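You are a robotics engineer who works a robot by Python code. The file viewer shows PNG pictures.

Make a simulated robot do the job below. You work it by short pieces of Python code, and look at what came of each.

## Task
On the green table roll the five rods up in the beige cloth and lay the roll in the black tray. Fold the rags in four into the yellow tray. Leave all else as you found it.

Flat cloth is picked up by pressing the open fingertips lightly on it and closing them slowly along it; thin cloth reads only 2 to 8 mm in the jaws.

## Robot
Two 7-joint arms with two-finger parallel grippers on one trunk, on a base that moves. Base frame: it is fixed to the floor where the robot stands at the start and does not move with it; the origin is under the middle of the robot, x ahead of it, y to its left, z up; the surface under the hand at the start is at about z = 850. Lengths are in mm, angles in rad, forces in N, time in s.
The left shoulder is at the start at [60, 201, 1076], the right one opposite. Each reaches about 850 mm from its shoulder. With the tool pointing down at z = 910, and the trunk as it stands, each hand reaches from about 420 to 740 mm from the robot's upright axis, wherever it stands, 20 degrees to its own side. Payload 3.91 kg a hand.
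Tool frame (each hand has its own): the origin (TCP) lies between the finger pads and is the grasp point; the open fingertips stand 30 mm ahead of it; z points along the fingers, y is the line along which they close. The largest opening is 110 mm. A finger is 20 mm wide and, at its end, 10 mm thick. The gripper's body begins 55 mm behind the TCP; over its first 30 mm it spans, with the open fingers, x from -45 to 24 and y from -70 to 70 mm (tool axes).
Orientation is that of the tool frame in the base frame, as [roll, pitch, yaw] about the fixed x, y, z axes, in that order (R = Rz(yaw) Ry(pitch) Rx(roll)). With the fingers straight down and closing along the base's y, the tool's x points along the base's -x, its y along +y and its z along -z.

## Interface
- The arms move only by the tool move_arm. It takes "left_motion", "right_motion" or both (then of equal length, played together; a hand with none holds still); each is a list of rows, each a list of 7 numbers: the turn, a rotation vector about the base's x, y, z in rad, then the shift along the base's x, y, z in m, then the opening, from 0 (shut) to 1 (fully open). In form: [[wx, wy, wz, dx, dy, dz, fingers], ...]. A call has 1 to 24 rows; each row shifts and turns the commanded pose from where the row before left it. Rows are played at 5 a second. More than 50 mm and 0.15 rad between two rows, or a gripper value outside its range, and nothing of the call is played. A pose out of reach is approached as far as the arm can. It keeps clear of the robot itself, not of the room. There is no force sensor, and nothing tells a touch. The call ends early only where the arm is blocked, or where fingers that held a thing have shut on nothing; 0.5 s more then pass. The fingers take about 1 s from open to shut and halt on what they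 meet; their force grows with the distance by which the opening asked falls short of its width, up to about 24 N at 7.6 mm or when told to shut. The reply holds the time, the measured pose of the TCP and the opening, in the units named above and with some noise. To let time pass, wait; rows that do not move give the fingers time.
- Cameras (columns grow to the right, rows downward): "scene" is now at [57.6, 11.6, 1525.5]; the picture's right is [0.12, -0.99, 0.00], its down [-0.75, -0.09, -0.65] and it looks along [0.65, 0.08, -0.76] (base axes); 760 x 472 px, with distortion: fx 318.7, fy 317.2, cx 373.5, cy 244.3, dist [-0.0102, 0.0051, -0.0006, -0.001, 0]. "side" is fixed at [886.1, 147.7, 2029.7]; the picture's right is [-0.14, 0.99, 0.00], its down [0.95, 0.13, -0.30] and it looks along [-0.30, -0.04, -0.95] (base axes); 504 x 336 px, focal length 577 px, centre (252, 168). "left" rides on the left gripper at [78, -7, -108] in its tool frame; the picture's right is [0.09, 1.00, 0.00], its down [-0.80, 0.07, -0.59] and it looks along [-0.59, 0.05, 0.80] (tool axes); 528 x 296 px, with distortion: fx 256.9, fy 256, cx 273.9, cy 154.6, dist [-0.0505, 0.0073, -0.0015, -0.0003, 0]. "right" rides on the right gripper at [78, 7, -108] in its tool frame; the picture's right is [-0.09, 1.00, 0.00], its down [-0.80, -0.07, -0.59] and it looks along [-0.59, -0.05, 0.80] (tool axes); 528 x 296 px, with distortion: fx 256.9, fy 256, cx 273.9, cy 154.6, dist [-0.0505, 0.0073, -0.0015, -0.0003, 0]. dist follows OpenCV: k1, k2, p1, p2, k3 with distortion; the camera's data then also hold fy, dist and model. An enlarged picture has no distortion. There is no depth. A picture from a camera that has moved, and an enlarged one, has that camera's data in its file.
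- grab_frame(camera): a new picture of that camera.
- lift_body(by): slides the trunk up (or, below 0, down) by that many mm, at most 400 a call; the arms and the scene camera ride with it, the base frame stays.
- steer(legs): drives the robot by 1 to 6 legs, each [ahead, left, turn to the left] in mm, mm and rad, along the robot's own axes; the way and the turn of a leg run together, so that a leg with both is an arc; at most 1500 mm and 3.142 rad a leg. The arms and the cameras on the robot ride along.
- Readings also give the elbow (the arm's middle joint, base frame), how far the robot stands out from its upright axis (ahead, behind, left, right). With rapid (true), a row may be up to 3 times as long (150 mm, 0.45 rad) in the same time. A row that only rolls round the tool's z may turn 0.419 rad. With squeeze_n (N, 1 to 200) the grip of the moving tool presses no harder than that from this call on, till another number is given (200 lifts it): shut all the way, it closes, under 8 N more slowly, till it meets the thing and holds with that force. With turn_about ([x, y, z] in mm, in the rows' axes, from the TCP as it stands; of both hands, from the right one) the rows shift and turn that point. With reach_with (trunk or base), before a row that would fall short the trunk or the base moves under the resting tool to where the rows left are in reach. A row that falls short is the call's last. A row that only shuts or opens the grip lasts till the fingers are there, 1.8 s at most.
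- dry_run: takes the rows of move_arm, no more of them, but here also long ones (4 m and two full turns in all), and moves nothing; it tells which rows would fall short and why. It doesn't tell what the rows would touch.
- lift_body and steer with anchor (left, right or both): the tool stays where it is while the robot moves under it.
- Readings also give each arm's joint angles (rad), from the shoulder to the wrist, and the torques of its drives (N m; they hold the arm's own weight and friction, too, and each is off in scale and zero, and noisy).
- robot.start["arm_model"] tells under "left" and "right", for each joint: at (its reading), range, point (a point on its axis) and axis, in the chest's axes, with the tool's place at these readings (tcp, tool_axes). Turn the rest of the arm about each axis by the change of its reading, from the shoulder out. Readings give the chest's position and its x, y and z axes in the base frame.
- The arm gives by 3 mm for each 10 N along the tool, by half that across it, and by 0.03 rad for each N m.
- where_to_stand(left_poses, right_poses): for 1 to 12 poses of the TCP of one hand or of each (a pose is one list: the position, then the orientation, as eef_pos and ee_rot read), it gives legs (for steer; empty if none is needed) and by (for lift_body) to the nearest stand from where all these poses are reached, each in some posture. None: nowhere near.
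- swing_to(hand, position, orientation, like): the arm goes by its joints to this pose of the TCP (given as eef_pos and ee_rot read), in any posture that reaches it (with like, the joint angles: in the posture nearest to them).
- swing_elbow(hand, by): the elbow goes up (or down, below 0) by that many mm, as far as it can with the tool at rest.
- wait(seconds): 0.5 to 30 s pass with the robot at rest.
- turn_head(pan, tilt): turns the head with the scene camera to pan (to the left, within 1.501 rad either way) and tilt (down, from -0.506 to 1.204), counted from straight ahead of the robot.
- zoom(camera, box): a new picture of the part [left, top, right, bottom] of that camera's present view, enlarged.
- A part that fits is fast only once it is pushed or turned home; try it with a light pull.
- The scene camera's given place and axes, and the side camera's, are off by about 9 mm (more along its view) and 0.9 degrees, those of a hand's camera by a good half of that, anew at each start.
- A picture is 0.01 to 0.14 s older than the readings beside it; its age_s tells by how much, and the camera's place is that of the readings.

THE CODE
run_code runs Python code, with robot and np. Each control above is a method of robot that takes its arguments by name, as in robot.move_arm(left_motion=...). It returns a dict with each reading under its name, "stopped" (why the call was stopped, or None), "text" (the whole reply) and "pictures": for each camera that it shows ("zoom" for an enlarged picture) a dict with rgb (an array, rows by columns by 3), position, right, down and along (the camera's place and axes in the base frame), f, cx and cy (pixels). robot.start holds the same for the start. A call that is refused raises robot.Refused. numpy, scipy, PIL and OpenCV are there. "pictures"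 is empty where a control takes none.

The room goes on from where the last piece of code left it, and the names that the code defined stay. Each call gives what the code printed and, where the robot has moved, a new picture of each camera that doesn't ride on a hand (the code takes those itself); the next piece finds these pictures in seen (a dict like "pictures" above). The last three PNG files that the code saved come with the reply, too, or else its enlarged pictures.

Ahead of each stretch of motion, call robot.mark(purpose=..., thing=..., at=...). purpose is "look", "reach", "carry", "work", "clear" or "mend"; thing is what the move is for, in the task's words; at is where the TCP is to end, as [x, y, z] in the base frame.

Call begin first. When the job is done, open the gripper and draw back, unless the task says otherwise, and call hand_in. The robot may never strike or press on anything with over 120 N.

Request:
begin()

```text
The code runs in /workdir/runs/start0.
clock: 0.0
left_eef_pos: [354.1, 271.0, 1095.9]
left_ee_rot: [-3.14, -0.002, -3.142]
left_opening: 109.9
left_joint angles: [-0.051, -0.007, -0.007, 1.909, -0.367, 1.274, 0.157]
left_joint torques: [-3.01, -4.24, 1.82, -4.65, 0.02, 0.02, 0.03]
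left_elbow: [58.0, 317.0, 1393.0]
right_eef_pos: [444.8, -30.7, 1067.1]
right_ee_rot: [3.142, 0.0, 3.142]
right_opening: 109.9
right_joint angles: [-0.738, 0.571, -0.291, 1.557, -0.166, 1.203, 0.552]
right_joint torques: [-5.34, -10.34, 1.82, -5.8, 0.01, -0.05, -0.01]
right_elbow: [195.0, -184.0, 1385.0]
trunk travel left (down, up): [-520.0, 70.0]
robot x, y, heading: [-3.0, -1.9, -0.001]
stands out: [500.0, 290.0, 380.0, 300.0]
chest position: [1.5, 0.7, 1075.5]
chest axes: [[1.0, 0.0, -0.0014], [0.0, 1.0, -0.0006], [0.0014, 0.0006, 1.0]]
head pan, tilt: [0.124, 0.859]
at 0 s; pictures: scene, side
```

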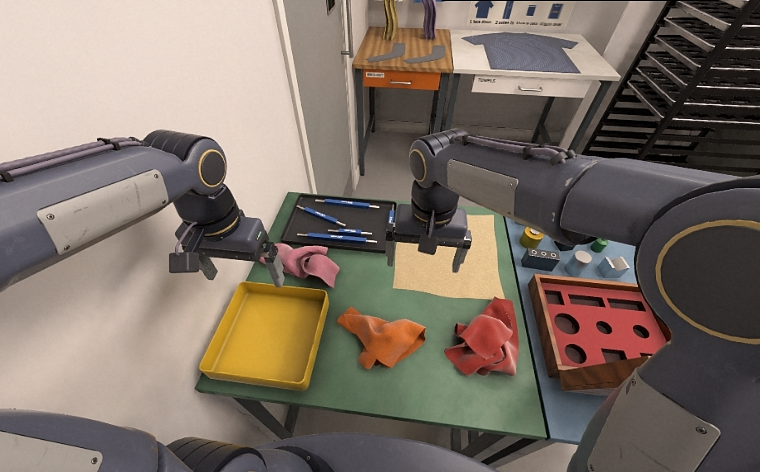

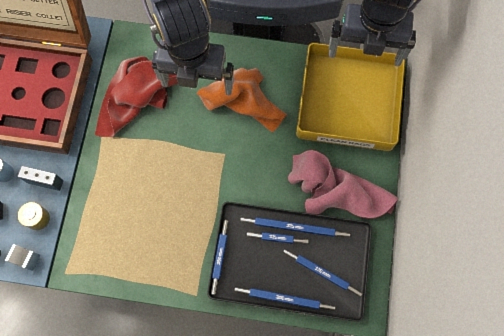

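```python
print(robot.start.keys())
for k,v in robot.start.items():
    if k not in ('pictures','text'): print(k,v)
for k,p in robot.start['pictures'].items():
    print(k,{a:b for a,b in p.items() if a!='rgb'})
z1=robot.zoom(camera='side',box=[50,120,260,310])
z2=robot.zoom(camera='side',box=[190,135,410,335])
z3=robot.zoom(camera='side',box=[80,20,420,170])
```

```text
dict_keys(['stopped', 'text', 'clock', 'left_eef_pos', 'left_ee_rot', 'left_opening', 'left_joint angles', 'left_joint torques', 'left_elbow', 'right_eef_pos', 'right_ee_rot', 'right_opening', 'right_joint angles', 'right_joint torques', 'right_elbow', 'trunk travel left (down, up)', 'robot x, y, heading', 'stands out', 'chest position', 'chest axes', 'head pan, tilt', 'pictures', 'arm_model'])
stopped None
clock 0.0
left_eef_pos [354.1, 271.0, 1095.9]
left_ee_rot [-3.14, -0.002, -3.142]
left_opening 109.9
left_joint angles [-0.051, -0.007, -0.007, 1.909, -0.367, 1.274, 0.157]
left_joint torques [-3.01, -4.24, 1.82, -4.65, 0.02, 0.02, 0.03]
left_elbow [58.0, 317.0, 1393.0]
right_eef_pos [444.8, -30.7, 1067.1]
right_ee_rot [3.142, 0.0, 3.142]
right_opening 109.9
right_joint angles [-0.738, 0.571, -0.291, 1.557, -0.166, 1.203, 0.552]
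right_joint torques [-5.34, -10.34, 1.82, -5.8, 0.01, -0.05, -0.01]
right_elbow [195.0, -184.0, 1385.0]
trunk travel left (down, up) [-520.0, 70.0]
robot x, y, heading [-3.0, -1.9, -0.001]
stands out [500.0, 290.0, 380.0, 300.0]
chest position [1.5, 0.7, 1075.5]
chest axes [[1.0, 0.0, -0.0014], [0.0, 1.0, -0.0006], [0.0014, 0.0006, 1.0]]
head pan, tilt [0.124, 0.859]
arm_model {'left': {'at': [-0.05114, -0.00628, -0.00785, 1.90974, -0.36565, 1.27357, 0.15795], 'range': [[-2.25147, 2.25147], [-1.46608, 2.05949], [-2.56563, 2.56563], [0.03491, 2.6529], [-2.86234, 2.86234], [-2.00713, 2.00713], [-3.00197, 3.00197]], 'point': [[58.7, 145.6, -150.8], [58.5, 200.7, 0.4], [57.7, 235.5, 95.7], [55.9, 316.5, 318.0], [150.2, 301.5, 288.9], [350.6, 269.6, 227.0], [350.7, 269.6, 157.0]], 'axis': [[-0.0013, 0.3423, 0.9396], [0.0517, 0.9384, -0.3418], [0.0075, -0.3426, -0.9395], [0.0439, 0.9387, -0.342], [-0.9447, 0.1504, 0.2916], [0.1572, 0.9876, 0.0001], [-0.0014, 0.0001, 1.0]], 'slides': [False, False, False, False, False, False, False], 'tcp': [350.9, 269.6, 22.0], 'tool_axes': [[-1.0, -0.0001, -0.0014], [-0.0001, 1.0, -0.0001], [0.0014, -0.0001, -1.0]]}, 'right': {'at': [-0.7374, 0.56985, -0.2906, 1.55666, -0.16546, 1.20236, 0.55117], 'range': [[-2.25147, 2.25147], [-1.46608, 2.05949], [-2.56563, 2.56563], [0.03491, 2.6529], [-2.86234, 2.86234], [-2.00713, 2.00713], [-3.00197, 3.00197]], 'point': [[58.7, -146.8, -151.0], [58.5, -202.1, 0.2], [98.8, -196.9, 93.1], [193.0, -184.7, 309.8], [272.5, -135.9, 274.0], [441.3, -32.3, 198.1], [441.5, -32.2, 128.1]], 'axis': [[0.0013, 0.3435, -0.9392], [-0.6728, 0.6952, 0.2533], [0.398, 0.0515, 0.9159], [-0.4658, 0.8715, 0.1535], [0.7958, 0.4884, -0.3579], [-0.5232, 0.8522, -0.0003], [0.0023, 0.001, -1.0]], 'slides': [False, False, False, False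, False, False, False], 'tcp': [441.8, -32.1, -6.9], 'tool_axes': [[-1.0, 0.0007, -0.0023], [0.0007, 1.0, 0.001], [0.0023, 0.001, -1.0]]}}
scene {'position': array([  57.6,   11.6, 1525.5]), 'right': array([ 1.232e-01, -9.924e-01,  5.000e-04]), 'down': array([-0.7523, -0.0937, -0.6521]), 'along': array([ 0.6472,  0.08  , -0.7581]), 'f': 318.7, 'cx': 373.5, 'cy': 244.3, 'fy': 317.2, 'dist': array([-0.0102,  0.0051, -0.0006, -0.001 ,  0.    ]), 'model': 'radial', 'age_s': 0.106}
right {'position': array([ 367.7,  -23.6, 1175. ]), 'right': array([8.96e-02, 9.96e-01, 1.00e-04]), 'down': array([ 0.8017, -0.0721,  0.5935]), 'along': array([ 0.591 , -0.0531, -0.805 ]), 'f': 256.9, 'cx': 273.9, 'cy': 154.6, 'fy': 256.0, 'dist': array([-0.0505,  0.0073, -0.0015, -0.0003,  0.    ]), 'model': 'radial', 'age_s': 0.134}
left {'position': array([ 275.6,  264.9, 1205. ]), 'right': array([-8.720e-02,  9.962e-01, -7.000e-04]), 'down': array([0.8024, 0.0706, 0.5926]), 'along': array([ 0.5904,  0.0511, -0.8055]), 'f': 256.9, 'cx': 273.9, 'cy': 154.6, 'fy': 256.0, 'dist': array([-0.0505,  0.0073, -0.0015, -0.0003,  0.    ]), 'model': 'radial', 'age_s': 0.122}
side {'position': array([ 886.1,  147.7, 2029.7]), 'right': array([-0.1385,  0.9904,  0.    ]), 'down': array([ 0.9452,  0.1322, -0.2984]), 'along': array([-0.2956, -0.0413, -0.9544]), 'f': 577.1, 'cx': 252.0, 'cy': 168.0, 'age_s': 0.121}
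at 0 s; pictures: 002_zoom.png, 003_zoom.png, 004_zoom.png
```

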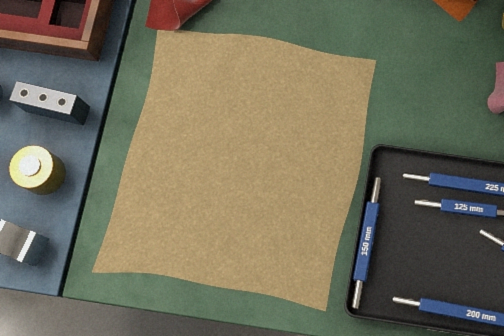

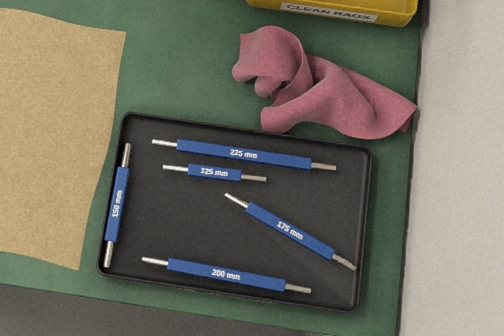

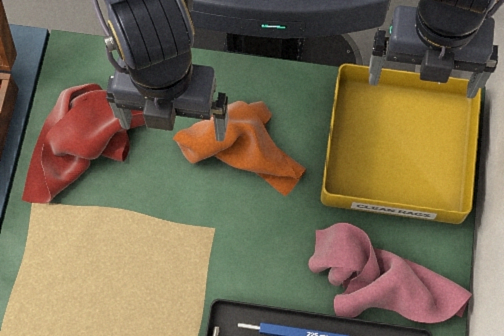

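```python
import cv2
from PIL import Image
from scipy.spatial.transform import Rotation as Rot
def save(a,n,s=1):
    im=Image.fromarray(np.asarray(a).astype(np.uint8))
    if s!=1: im=im.resize((int(im.width*s),int(im.height*s)),Image.LANCZOS)
    im.save(n)
def pic(c):
    r=robot.grab_frame(camera=c); return r['pictures'][c]
def zm(c,box):
    r=robot.zoom(camera=c,box=box); return r['pictures']['zoom']
def KD(p):
    K=np.array([[p['f'],0,p['cx']],[0,p.get('fy',p['f']),p['cy']],[0,0,1.]])
    return K,np.array(p.get('dist',np.zeros(5)),float)
def RM(p): return np.array([p['right'],p['down'],p['along']],float)
def ray(p,u,v):
    K,D=KD(p)
    x=cv2.undistortPoints(np.array([[[u,v]]],float),K,D)[0,0]
    d=RM(p).T@np.array([x[0],x[1],1]); return d/np.linalg.norm(d)
def onz(p,u,v,z=850):
    d=ray(p,u,v); o=np.array(p['position'],float); return o+d*(z-o[2])/d[2]
def proj(p,P):
    P=np.atleast_2d(np.array(P,float)); K,D=KD(p)
    c=(P-np.array(p['position']))@RM(p).T
    x=c[:,0]/c[:,2];y=c[:,1]/c[:,2];r2=x*x+y*y
    k=1+D[0]*r2+D[1]*r2*r2
    xd=x*k+2*D[2]*x*y+D[3]*(r2+2*x*x); yd=y*k+D[2]*(r2+2*y*y)+2*D[3]*x*y
    return np.stack([K[0,0]*xd+K[0,2],K[1,1]*yd+K[1,2]],1)
def tri(*obs):
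    A=np.zeros((3,3));b=np.zeros(3)
    for p,u,v in obs:
        d=ray(p,u,v);M=np.eye(3)-np.outer(d,d);A+=M;b+=M@np.array(p['position'])
    X=np.linalg.solve(A,b)
    return X,[float(np.linalg.norm(np.cross(X-np.array(p['position']),ray(p,u,v)))) for p,u,v in obs]
def ortho(p,z=850,xr=(200,900),yr=(-350,500),s=1.2,grid=True):
    # up = +x, left = +y
    H=int((xr[1]-xr[0])*s);W=int((yr[1]-yr[0])*s)
    xs=xr[1]-np.arange(H)/s; ys=yr[1]-np.arange(W)/s
    X,Y=np.meshgrid(xs,ys,indexing='ij')
    uv=proj(p,np.stack([X.ravel(),Y.ravel(),np.full(X.size,z)],1)).astype(np.float32)
    im=cv2.remap(np.ascontiguousarray(p['rgb']),uv[:,0].reshape(H,W),uv[:,1].reshape(H,W),cv2.INTER_CUBIC)
    if grid: im=drawgrid(im,xr,yr,s)
    return im
def drawgrid(im,xr,yr,s,step=50):
    H,W=im.shape[:2]
    o=im.copy()
    for x in range(int(np.ceil(xr[0]/step)*step),int(xr[1])+1,step):
        r=int(round((xr[1]-x)*s)); cv2.line(o,(0,r),(W,r),(255,255,255),1)
    for y in range(int(np.ceil(yr[0]/step)*step),int(yr[1])+1,step):
        c=int(round((yr[1]-y)*s)); cv2.line(o,(c,0),(c,H),(255,255,255),1)
    im=cv2.addWeighted(im,.75,o,.25,0)
    for x in range(int(np.ceil(xr[0]/step)*step),int(xr[1])+1,step):
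        r=int(round((xr[1]-x)*s)); cv2.putText(im,str(x),(2,r-2),0,.4,(0,255,255),1)
    for y in range(int(np.ceil(yr[0]/step)*step),int(yr[1])+1,step):
        c=int(round((yr[1]-y)*s)); cv2.putText(im,str(y),(c+2,12),0,.4,(0,255,255),1)
    return im
S0=robot.start['pictures']
save(np.vstack([S0['left']['rgb'],S0['right']['rgb']]),'h.png',1.7)
save(ortho(S0['scene']),'o1.png');save(ortho(S0['side']),'o2.png')
```

```text
at 0 s; pictures: h.png, o1.png, o2.png
```

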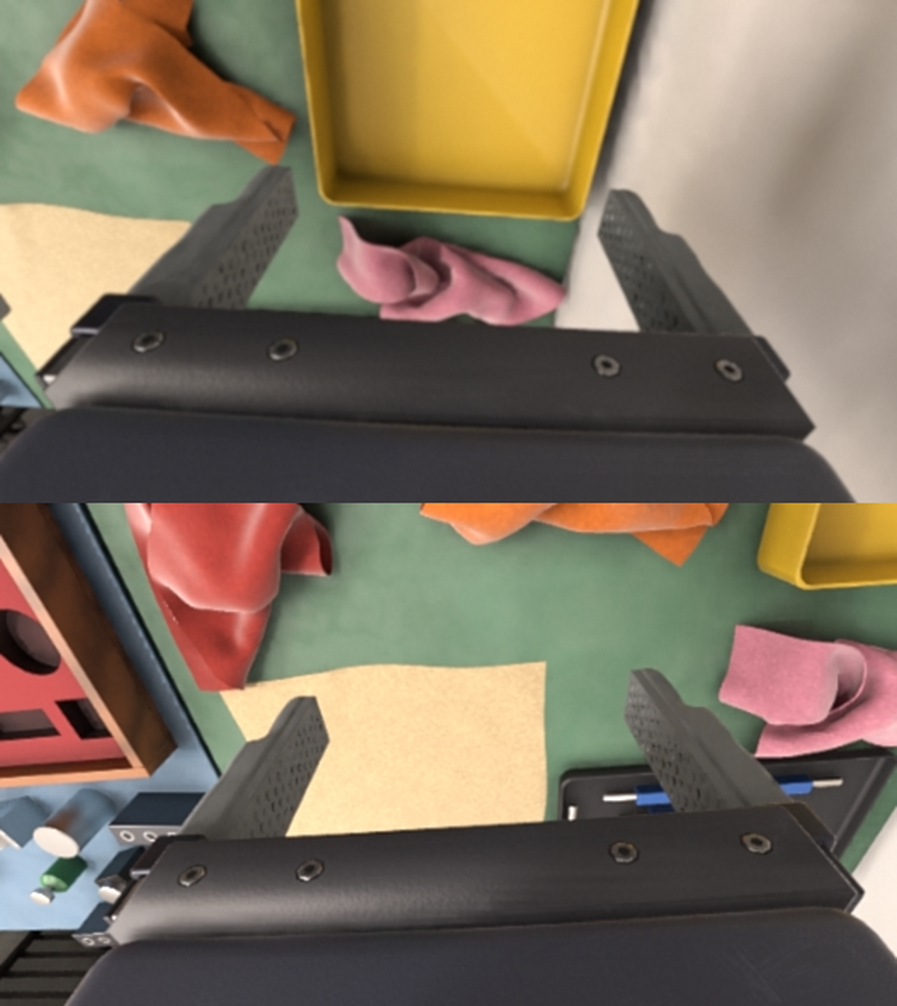

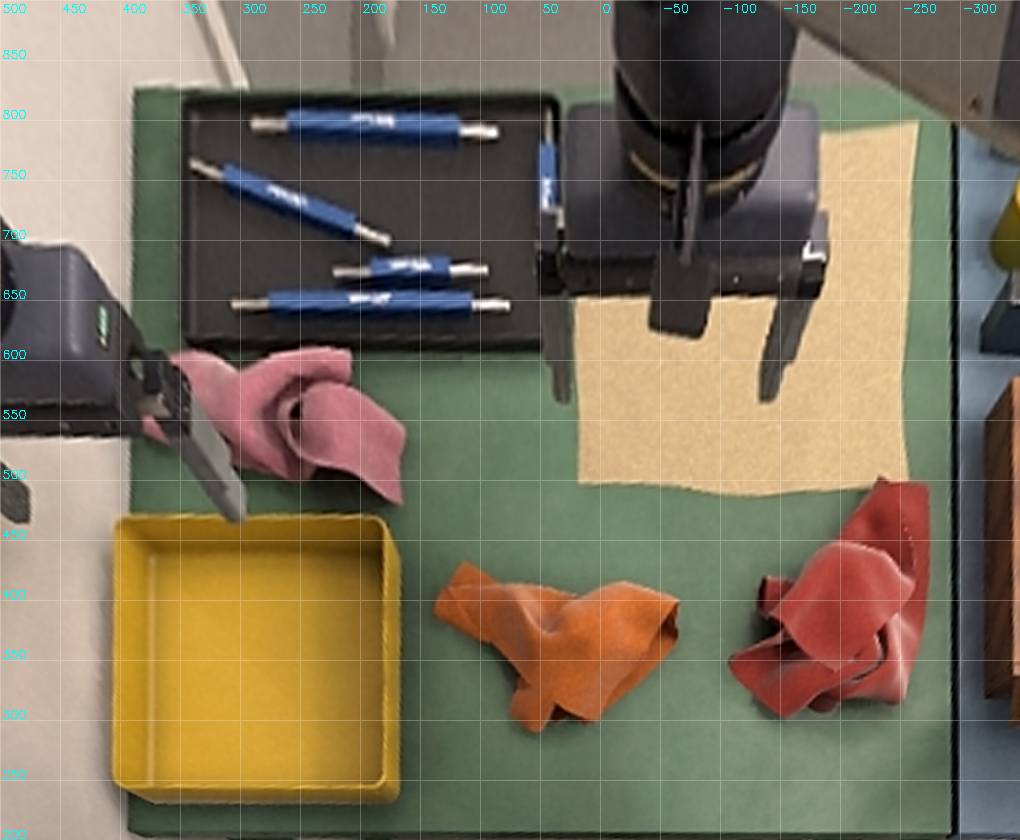

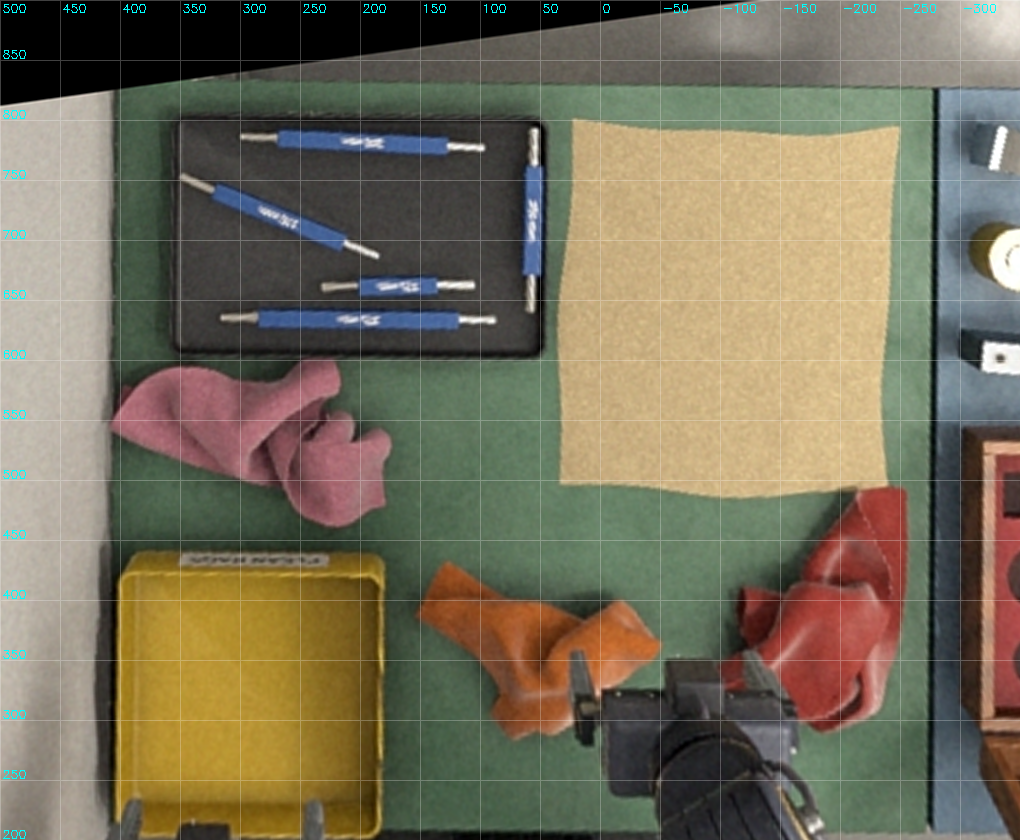

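```python
Za=zm('scene',[425,285,545,385]);Zb=zm('scene',[325,290,440,380]);Zc=zm('scene',[250,185,410,300])
print({a:b for a,b in Za.items() if a!='rgb'},Za['rgb'].shape)
```

```text
{'position': array([  57.6,   11.6, 1525.5]), 'right': array([ 1.232e-01, -9.924e-01,  5.000e-04]), 'down': array([-0.7523, -0.0937, -0.6521]), 'along': array([ 0.6472,  0.08  , -0.7581]), 'f': 1487.3, 'cx': -143.2, 'cy': -191.1, 'age_s': 0.106} (473, 760, 3)
at 0 s; pictures: 005_zoom.png, 006_zoom.png, 007_zoom.png
```

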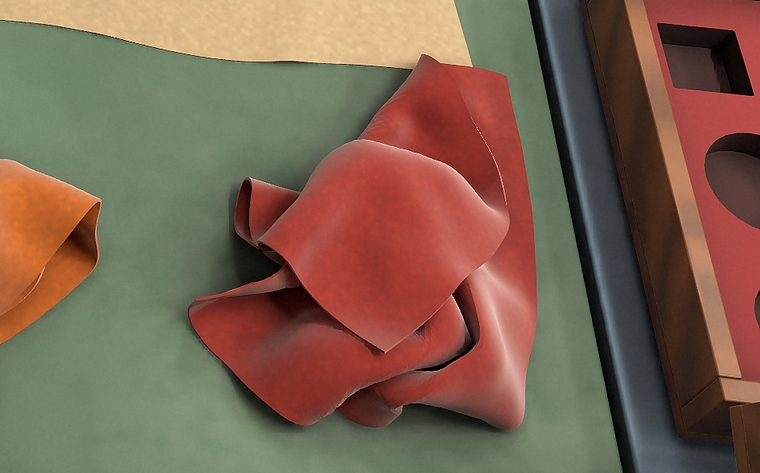

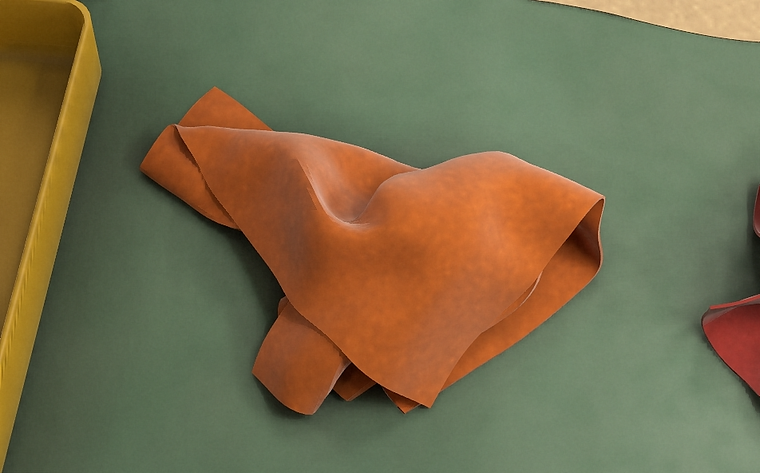

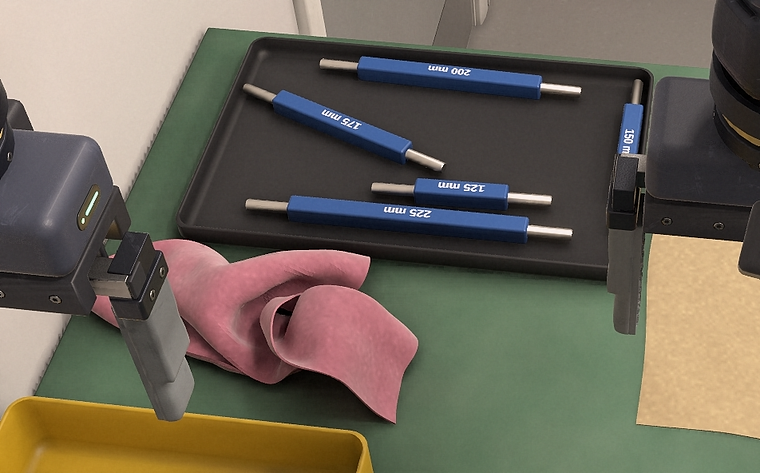

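```python
Zd=zm('side',[150,0,420,110]);Ze=zm('scene',[380,200,520,310]);Zf=zm('scene',[170,220,340,330])
```

```text
at 0 s; pictures: 008_zoom.png, 009_zoom.png, 010_zoom.png
```

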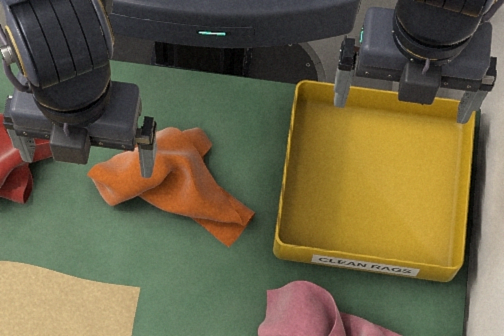

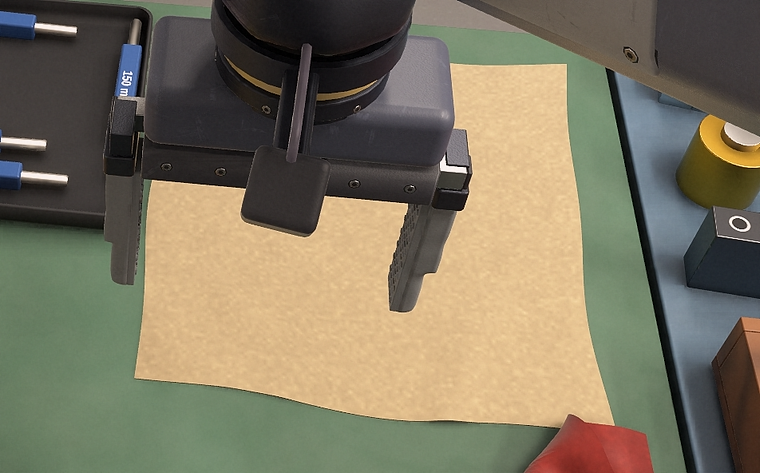

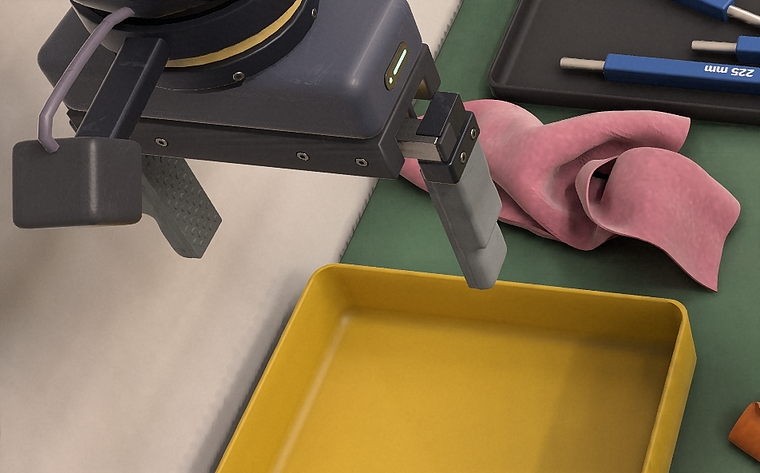

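```python
Zg=zm('right',[100,40,340,175]);Zh=zm('right',[300,20,528,200]);Zi=zm('left',[90,50,400,200])
```

```text
at 0 s; pictures: 011_zoom.png, 012_zoom.png, 013_zoom.png
```

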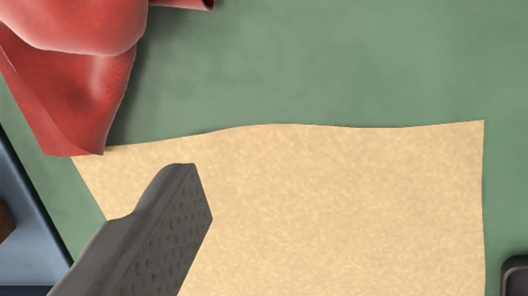

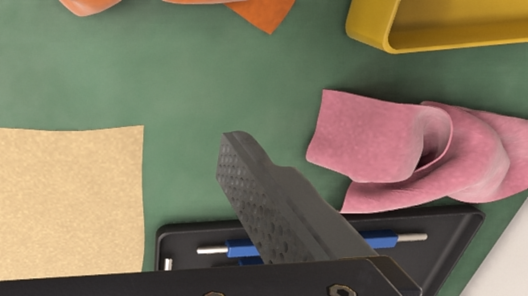

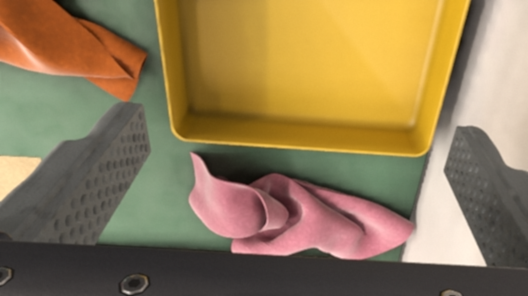

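```python
from scipy.optimize import least_squares
Z1=z1['pictures']['zoom'];Z2=z2['pictures']['zoom'];Z3=z3['pictures']['zoom']
st=robot.start
def toolR(rot): return Rot.from_euler('xyz',rot).as_matrix()
def tp(h,p,s=None):
    s=s or st
    return np.array(s[h+'_eef_pos'])+toolR(s[h+'_ee_rot'])@np.array(p,float)
CAL={c:np.zeros(6) for c in ['scene','side','left','right']}
def cor(p,c,x=None):
    x=CAL[c] if x is None else x
    R=RM(p); q=dict(p)
    q['position']=np.array(p['position'])+R.T@x[:3]
    R2=Rot.from_rotvec(x[3:]).as_matrix()@R
    q['right'],q['down'],q['along']=R2
    return q
OBS=[('side',Z1,'cNL',376,60),('side',Z1,'cFR',93,272),('side',Z1,'cFL',326,310),
('side',Z2,'225R',152,142),('side',Z2,'225L',336,168),('side',Z2,'125R',163,167),('side',Z2,'125L',266,179),('side',Z2,'200R',142,259),('side',Z2,'200L',311,290),
('side',Z2,'175R',225,194),('side',Z2,'175L',355,267),('side',Z2,'150N',128,144),('side',Z2,'150F',107,267),('side',Z2,'p1',239,34),('side',Z2,'p2',262,131),
('side',Zd,'o1',231,246),('side',Z3,'r1',24,200),
('scene',Zc,'225L',246,204),('scene',Zc,'225R',572,233),('scene',Zc,'125L',372,187),('scene',Zc,'125R',551,200),('scene',Zc,'200L',320,64),('scene',Zc,'200R',581,90),
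('scene',Zc,'175L',245,87),('scene',Zc,'175R',443,166),('scene',Zc,'150F',638,81),('scene',Zc,'p1',396,423),('scene',Zc,'p2',370,257),
('scene',Ze,'cNL',135,378),('scene',Ze,'cFR',567,64),('scene',Ze,'r1',646,433),('scene',Zb,'o1',216,86),
('right',Zg,'cNL',484,120),('right',Zg,'r1',46,155),('right',Zh,'o1',272,34),('right',Zh,'p1',323,89),('right',Zh,'p2',341,212),('right',Zh,'225R',197,251),('right',Zh,'225L',427,236),
('left',Zi,'o1',127,101),('left',Zi,'p1',191,152)]
FIX=[('side',Zd,tp('right',[0,60,30]),147,174,2),('side',Zd,tp('left',[0,-60,30]),340,104,2),('side',Zd,tp('left',[0,60,30]),464,120,2),
('scene',Ze,tp('right',[9,60,30]),122,283,3),('scene',Ze,tp('right',[9,-60,30]),402,311,3),('scene',Zf,tp('left',[9,60,30]),191,257,3),('scene',Zf,tp('left',[9,-60,30]),482,289,3),
('right',Zg,tp('right',[9,-55,30]),194,163,3),('right',Zg,tp('right',[-9,-55,30]),212,218,3),('right',Zh,tp('right',[9,55,30]),223,132,3),('right',Zh,tp('right',[-9,55,30]),217,178,3),
('left',Zi,tp('left',[9,-55,30]),142,104,3),('left',Zi,tp('left',[-9,-55,30]),150,150,3),('left',Zi,tp('left',[9,55,30]),457,126,3),('left',Zi,tp('left',[-9,55,30]),444,171,3)]
def bundle(OBS,FIX,extra=None):
    names=sorted({o[2] for o in OBS}); cams=list(CAL)
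    P0=[onz(*[(o[1],o[3],o[4]) for o in OBS if o[2]==n][0],855) for n in names]
    def un(x): return {c:x[6*i:6*i+6] for i,c in enumerate(cams)},{n:x[24+3*i:27+3*i] for i,n in enumerate(names)}
    def f(x):
        C,P=un(x);r=[]
        for c,p,n,u,v in OBS: r+=list((proj(cor(p,c,C[c]),P[n])[0]-[u,v])/1.2)
        for c,p,X,u,v,s in FIX: r+=list((proj(cor(p,c,C[c]),X)[0]-[u,v])/s)
        for c in cams:
            k=1 if c in('scene','side') else .55
            r+=list(C[c][:3]/(np.array([6,6,9])*k))+list(C[c][3:]/(.011*k))
        r+=extra(P)
        return np.array(r)
    s=least_squares(f,np.r_[np.zeros(24),np.ravel(P0)],loss='soft_l1',x_scale='jac')
    return un(s.x)+(s,)
def ex(P):
    r=[(np.linalg.norm(P[a+'L']-P[a+'R'])-int(a))/1. for a in['225','125','200','175']]+[(np.linalg.norm(P['150N']-P['150F'])-150)]
    zs=np.array([P[n][2] for n in P if n[0] in '12']); r+=list((zs-zs.mean())/.7)
    zs=np.array([P[n][2] for n in P if n[0]=='c']); r+=list((zs-zs.mean())/.7)
    return r
C,P,s=bundle(OBS,FIX,ex)
np.set_printoptions(precision=3,suppress=True,linewidth=150)
for c in C: print(c,C[c])
for n in P: print(n,P[n].round(1))
print(s.fun.round(1))
```

```text
scene [ 1.902 -2.596 16.522 -0.01   0.009  0.001]
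side [-1.965 -3.109 -2.46   0.009  0.008  0.014]
left [ 4.888  2.629  4.315 -0.001  0.006 -0.001]
right [-2.028  2.217 -0.415 -0.003  0.002  0.003]
125L [672.4 223.8 863.5]
125R [676.2  98.9 863.4]
150F [805.   51.1 863.4]
150N [655.1  51.4 863.5]
175L [761.1 341.  863.6]
175R [698.1 178.1 863.7]
200L [794.2 292.  863.5]
200R [789.5  91.8 863.5]
225L [646.1 305.9 863.5]
225R [647.7  80.7 863.3]
cFL [811.9  17.8 851.4]
cFR [ 810.9 -254.   851.3]
cNL [509.9  24.3 851.5]
o1 [444.9 117.6 853.6]
p1 [491.3 168.4 852.4]
p2 [612.1 212.2 860.5]
r1 [ 509.7 -262.2  851.1]
[ 0.2  0.6  0.2 -0.2 -0.  -0.   0.5 -0.3 -0.5  0.1  0.5 -0.4 -0.2  0.1  0.6  0.1 -0.6 -0.1  0.4  0.2 -0.2  0.9  0.  -0.2 -0.4 -0.   0.8  0.9  0.3
 -0.7 -1.9  0.7 -0.5  0.3  0.1 -0.1  0.5 -0.  -0.1  0.1  0.3 -0.3 -0.2 -0.1  0.1  0.  -0.4  0.4  0.6  0.4 -0.2 -0.2  0.5 -0.1 -0.7  0.   0.5 -0.
  0.1 -0.2 -0.7  0.2 -0.4 -0.1  0.3 -0.3 -0.6  0.1 -0.  -0.6  0.6  0.  -1.8  0.6  0.7  0.4  0.2 -0.3 -0.3  0.3 -0.4 -0.6  0.2 -1.7  0.5 -1.3 -1.3
 -1.   1.3  0.1 -0.  -0.   0.3 -0.1 -0.7 -0.2  0.6  0.5  0.3 -0.1 -0.9  0.8 -0.9 -0.5  0.5 -0.   0.3 -0.2  0.1  0.8  0.  -0.   0.3 -0.4  1.8 -0.9
  0.8  0.1 -0.3 -0.5 -0.3  0.8  0.8  1.3  1.5  0.8  0.9 -0.2  1.  -0.2 -0.6  0.7 -0.1 -0.5  0.4  0.5  0.2 -0.   0.2 -0.4 -0.1  0.  -0.2 -0.1 -0.
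  0.2  0.3 -0.   0.   0.  -0.3 -0.  -0.1  0.1]
at 0 s; pictures: none, as the robot has not moved
```

```python
CAL.update(C)
def pic(c): return cor(robot.grab_frame(camera=c)['pictures'][c],c)
def zm(c,box): return cor(robot.zoom(camera=c,box=[float(b) for b in box])['pictures']['zoom'],c)
def zat(c,P,rad):
    p=pic(c);P=np.array(P,float)
    pts=[P+np.array([a,b,0])*rad for a in(-1,1) for b in(-1,1)]
    uv=proj(p,pts);H,W=p['rgb'].shape[:2]
    l,t=uv.min(0);r,b=uv.max(0)
    return zm(c,[max(0,l),max(0,t),min(W,r),min(H,b)])
def mosaic(c,z=851,xr=(200,850),yr=(-330,420),s=1.4,n=(3,3),grid=True):
    p=pic(c);H=int((xr[1]-xr[0])*s);W=int((yr[1]-yr[0])*s);out=np.zeros((H,W,3),np.uint8)
    Hh,Ww=p['rgb'].shape[:2]
    for i in range(n[0]):
        for j in range(n[1]):
            r0,r1=H*i//n[0],H*(i+1)//n[0];c0,c1=W*j//n[1],W*(j+1)//n[1]
            X,Y=np.meshgrid(xr[1]-np.arange(r0,r1)/s,yr[1]-np.arange(c0,c1)/s,indexing='ij')
            Q=np.stack([X.ravel(),Y.ravel(),np.full(X.size,z)],1)
            uv=proj(p,Q);l,t=uv.min(0)-3;r,b=uv.max(0)+3
            try: q=zm(c,[max(0,l),max(0,t),min(Ww,r),min(Hh,b)])
            except Exception as e: q=p
            uv=proj(q,Q).astype(np.float32)
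            out[r0:r1,c0:c1]=cv2.remap(np.ascontiguousarray(q['rgb']),uv[:,0].reshape(X.shape),uv[:,1].reshape(X.shape),cv2.INTER_CUBIC)
    return drawgrid(out,xr,yr,s) if grid else out
save(mosaic('side'),'m1.png');save(mosaic('scene'),'m2.png')
def Rdown(yaw=0,tx=0,ty=0):
    # tool straight down, camera to -x at yaw 0; then yaw about z, then lean about base y (ty<0: fingers point ahead) and base x
    return Rot.from_euler('x',tx,degrees=True)*Rot.from_euler('y',ty,degrees=True)*Rot.from_euler('z',yaw,degrees=True)*Rot.from_euler('xyz',[np.pi,0,np.pi])
ST=robot.start
CMD={h:[np.array(ST[h+'_eef_pos']),Rot.from_euler('xyz',ST[h+'_ee_rot']),1.0] for h in('left','right')}
def dry(h,poses):
    p,R,g=CMD[h];rows=[]
    for q,Q in poses:
        q=np.array(q,float);rows.append(list((Q*R.inv()).as_rotvec())+list((q-p)/1000)+[g]);p,R=q,Q
    return robot.dry_run(**{h+'_motion':[[float(a) for a in r] for r in rows]})
r=dry('left',[([646,193,950],Rdown(-90)),([646,193,888],Rdown(-90)),([730,260,888],Rdown(-90)),([792,192,888],Rdown(-90))]);print(r)
```

```text
{'stopped': None, 'text': 'left hand would fall short: row 3, 4 (row 3: joint 4 at its end (1 is at the shoulder); short by 25.0 mm and 0.0 rad; no clear posture reaches the last pose from here; it does with the base 200.0 mm ahead and 0.0 to the left; with reach_with the robot looks for a place from which the rows are in reach)', 'left hand would fall short': 'row 3, 4 (row 3: joint 4 at its end (1 is at the shoulder); short by 25.0 mm and 0.0 rad; no clear posture reaches the last pose from here; it does with the base 200.0 mm ahead and 0.0 to the left; with reach_with the robot looks for a place from which the rows are in reach)', 'pictures': {}}
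at 0 s; pictures: scene, side, m1.png, m2.png
```

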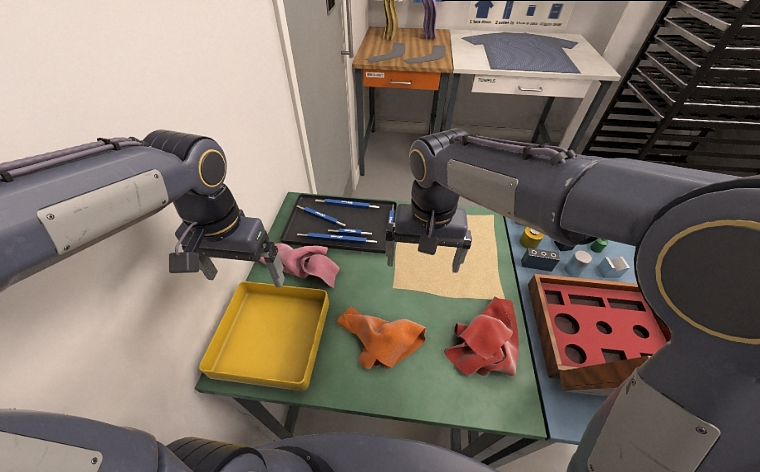

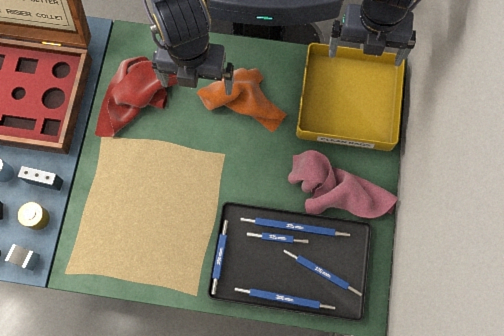

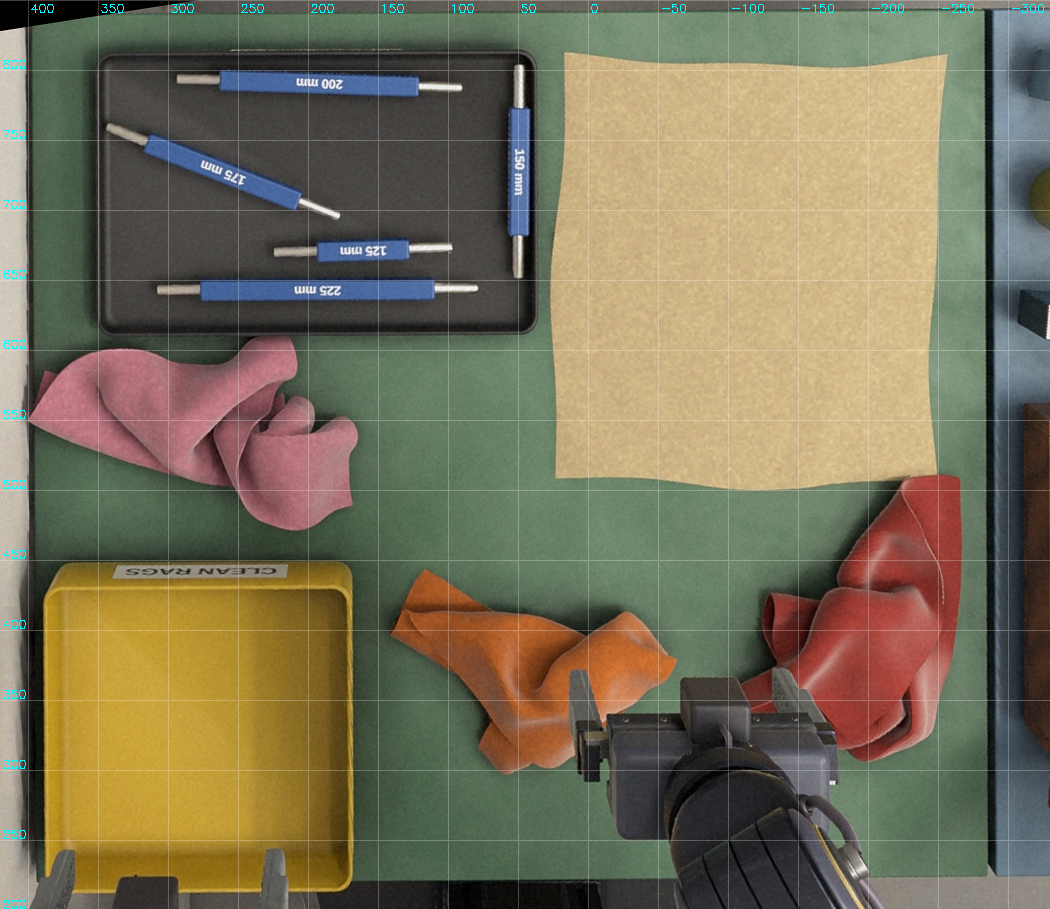

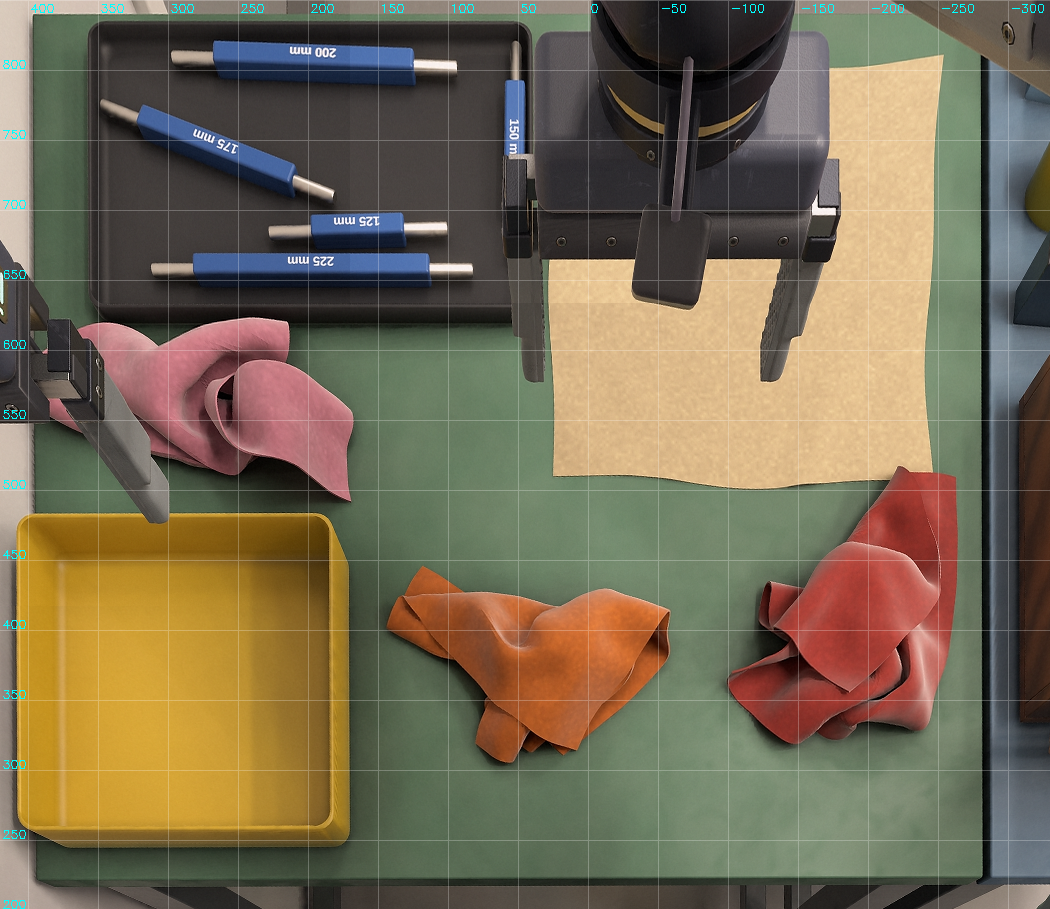

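```python
A=zm('side',[170,0,350,70]);B=zm('scene',[360,185,420,260]);D=zm('side',[195,200,275,315])
print(onz(A,266,46,850),onz(A,266,46,800))
```

```text
[162.17   58.874 850.   ] [131.655  55.215 800.   ]
at 0 s; pictures: 036_zoom.png, 037_zoom.png, 038_zoom.png
```

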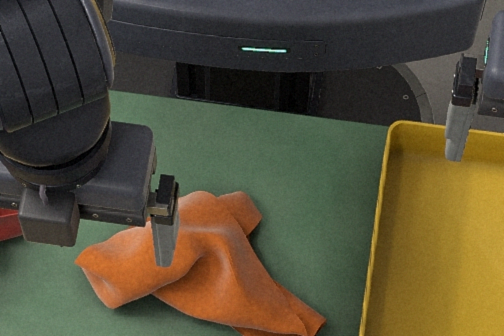

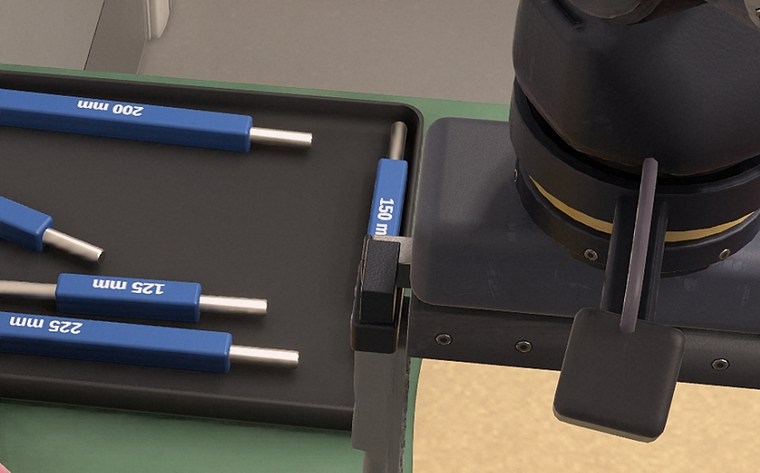

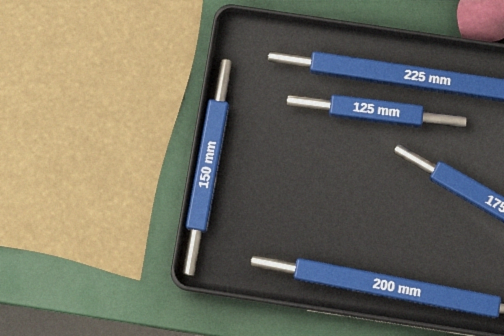

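```python
A2=zm('scene',[160,350,620,472]);B2=zm('side',[0,0,150,160]);D2=zm('scene',[500,220,700,440])
```

```text
at 0 s; pictures: 039_zoom.png, 040_zoom.png, 041_zoom.png
```

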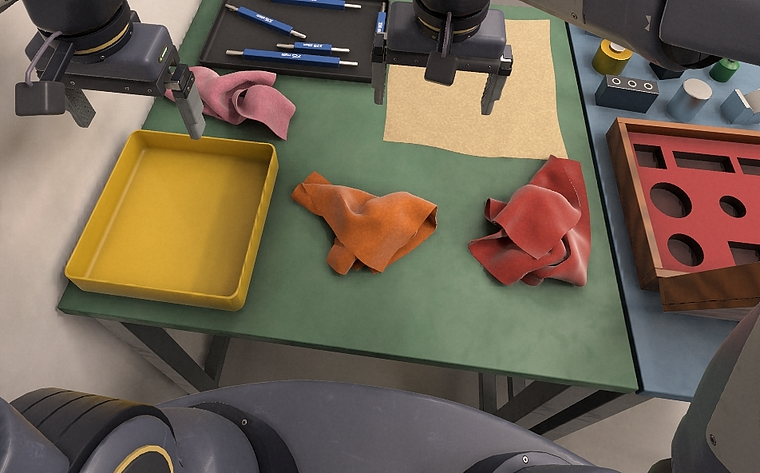

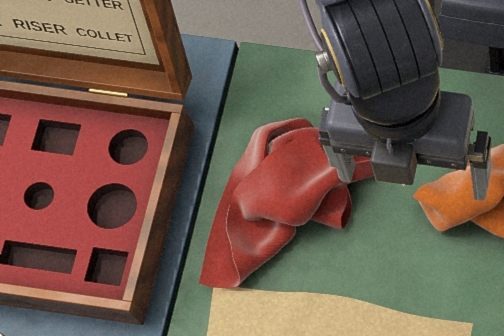

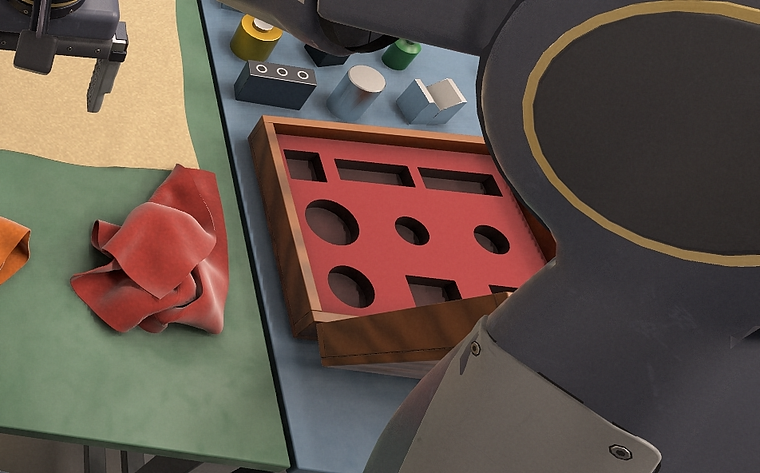

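```python
for z in (800,850,900,950):
    print(z,'side top',onz(A,270,28,z).round(),'light',onz(A,264,49,z).round(),'low',onz(A,264,67,z).round(),'scene',onz(A2,345,381,z).round(),onz(A2,290,380,z).round())
# tray far right corner rim
for z in (860,865,870,875): print(z,onz(B,417,108,z).round(1),onz(D,176,283,z).round(1), onz(B,200,402,z).round(1),onz(D,300,14,z).round(1))
for z in (900,1000,1050,1100): print(z,onz(D2,318,322,z).round(),onz(B2,163,0,z).round())
for h in ('left','right'):
  for x,y in [(300,0),(350,0),(400,0),(300,280),(350,280),(330,-200),(400,-200),(500,-115),(500,100)]:
    r=dry(h,[([x,y,1000],Rdown(0)),([x,y,880],Rdown(0))]);print(h,x,y,r['text'][:170])
```

```text
800 side top [114.  56. 800.] light [135.  54. 800.] low [152.  57. 800.] scene [199.  40. 800.] [192. 105. 800.]
850 side top [145.  60. 850.] light [165.  58. 850.] low [182.  60. 850.] scene [190.  38. 850.] [183.  99. 850.]
900 side top [176.  63. 900.] light [196.  61. 900.] low [212.  64. 900.] scene [181.  36. 900.] [175.  92. 900.]
950 side top [207.  67. 950.] light [226.  65. 950.] low [241.  67. 950.] scene [172.  34. 950.] [166.  86. 950.]
860 [821.8  43.7 860. ] [811.7  43.1 860. ] [619.8 120.3 860. ] [613.2  97.5 860. ]
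865 [816.1  43.4 865. ] [812.   43.6 865. ] [615.7 119.5 865. ] [614.3  97.7 865. ]
870 [810.3  43.2 870. ] [812.3  44.  870. ] [611.5 118.7 870. ] [615.5  97.9 870. ]
875 [804.6  42.9 875. ] [812.6  44.4 875. ] [607.3 117.8 875. ] [616.6  98.1 875. ]
900 [ 332. -310.  900.] [ 215. -361.  900.]
1000 [ 289. -257. 1000.] [ 274. -316. 1000.]
1050 [ 268. -231. 1050.] [ 304. -294. 1050.]
1100 [ 247. -205. 1100.] [ 333. -271. 1100.]
left 300 0 every row is in reach
left 350 0 left hand would fall short: row 1, 2 (row 1: the arm would meet the other arm; short by 34.0 mm and 0.0 rad; another posture of the arm reaches the last pose; with reach_
left 400 0 left hand would fall short: row 1, 2 (row 1: the arm would meet the other arm; short by 58.0 mm and 0.0 rad; the last pose is in reach with the trunk moved by 50.0 mm; wi
left 300 280 every row is in reach
left 350 280 every row is in reach
left 330 -200 left hand would fall short: row 1, 2 (row 1: the arm would meet the other arm; short by 236.0 mm and 0.0 rad; another posture of the arm reaches the last pose; with reach
left 400 -200 left hand would fall short: row 1, 2 (row 1: the arm would meet the other arm; short by 234.0 mm and 0.0 rad; another posture of the arm reaches the last pose; with reach
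left 500 -115 left hand would fall short: row 1, 2 (row 1: the arm would meet the other arm; short by 184.0 mm and 0.0 rad; the last pose is in reach with the trunk moved by -150.0 mm;
left 500 100 every row is in reach
right 300 0 every row is in reach
right 350 0 every row is in reach
right 400 0 every row is in reach
right 300 280 right hand would fall short: row 1, 2 (row 1: the arm would meet the other arm; short by 129.0 mm and 0.0 rad; another posture of the arm reaches the last pose; with reac
right 350 280 right hand would fall short: row 1, 2 (row 1: the arm would meet the other arm; short by 118.0 mm and 0.0 rad; another posture of the arm reaches the last pose; with reac
right 330 -200 every row is in reach
right 400 -200 every row is in reach
right 500 -115 every row is in reach
right 500 100 every row is in reach
at 0 s; pictures: scene, side
```

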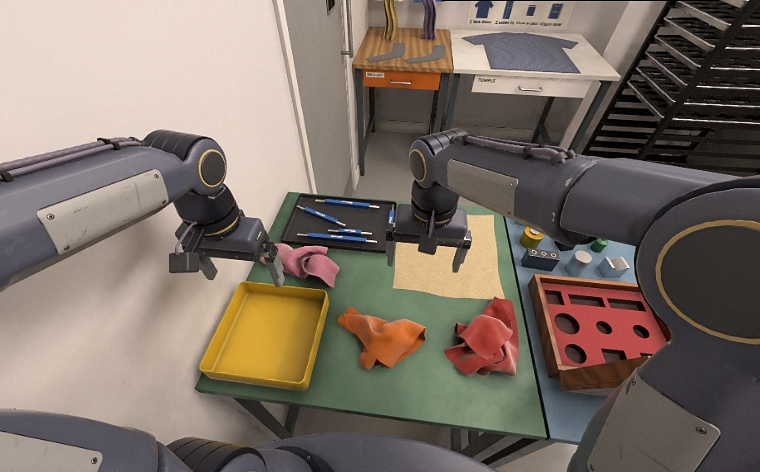

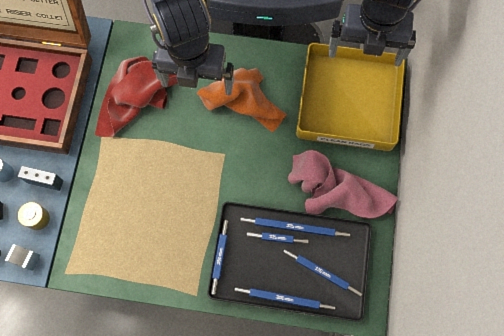

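```python
E1=zat('scene',[665,160,865],45);E2=zat('side',[665,160,865],45)
save(E2['rgb'],'e2.png',1.5);save(E1['rgb'],'e1.png',1)
```

```text
at 0 s; pictures: e2.png, e1.png
```

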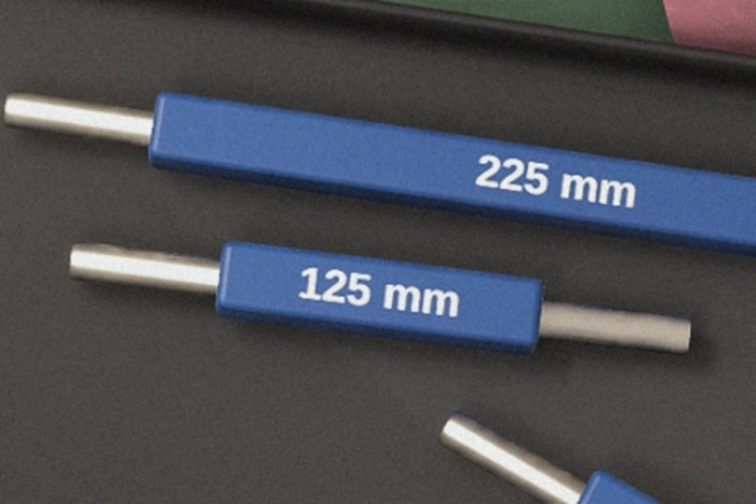

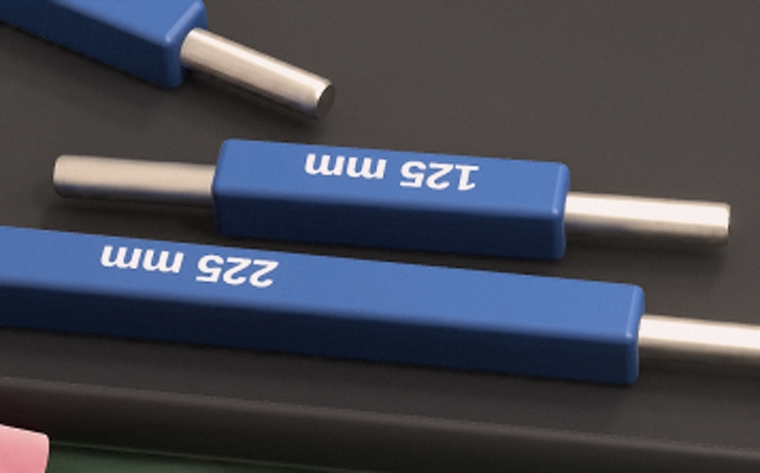

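```python
print(tri((E1,470,178),(E2,310/1.5,283/1.5)))   # the '1'
print(tri((E1,228,139),(E2,535/1.5,350/1.5)), tri((E1,568,165),(E2,219/1.5,311/1.5)))
for z in (869,870.5):
  print([onz(E2,u/1.5,v/1.5,z).round(1) for u,v in[(380,256),(375,328),(400,122),(394,194)]])
  print([onz(E1,u,v,z).round(1) for u,v in[(390,150),(390,205)]])
for z in (853,855,857): print(onz(E1,390,247,z))
```

```text
(array([674.855, 146.743, 869.788]), [0.3097259295892967, 0.30972592958927286])
(array([680.989, 193.204, 867.745]), [0.3959875253059852, 0.3959875253059806]) (array([682.778, 129.739, 867.243]), [0.06130391033895535, 0.06130391033894259])
[array([667.1, 160.2, 869. ]), array([681.7, 161.2, 869. ]), array([639.3, 160.3, 869. ]), array([654.1, 161.2, 869. ])]
[array([680.8, 162.4, 869. ]), array([667.1, 159.9, 869. ])]
[array([667.3, 160.2, 870.5]), array([681.9, 161.2, 870.5]), array([639.6, 160.3, 870.5]), array([654.4, 161.2, 870.5])]
[array([679.4, 162. , 870.5]), array([665.7, 159.5, 870.5])]
[671.406 161.659 853.   ]
[669.59  161.205 855.   ]
[667.774 160.75  857.   ]
at 0 s; pictures: none, as the robot has not moved
```

```python
W1=zm('side',[340,0,504,110]);W2=zm('scene',[240,0,420,220]);W3=zm('side',[330,226,504,336])
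```

```text
at 0 s; pictures: 065_zoom.png, 066_zoom.png, 067_zoom.png
```

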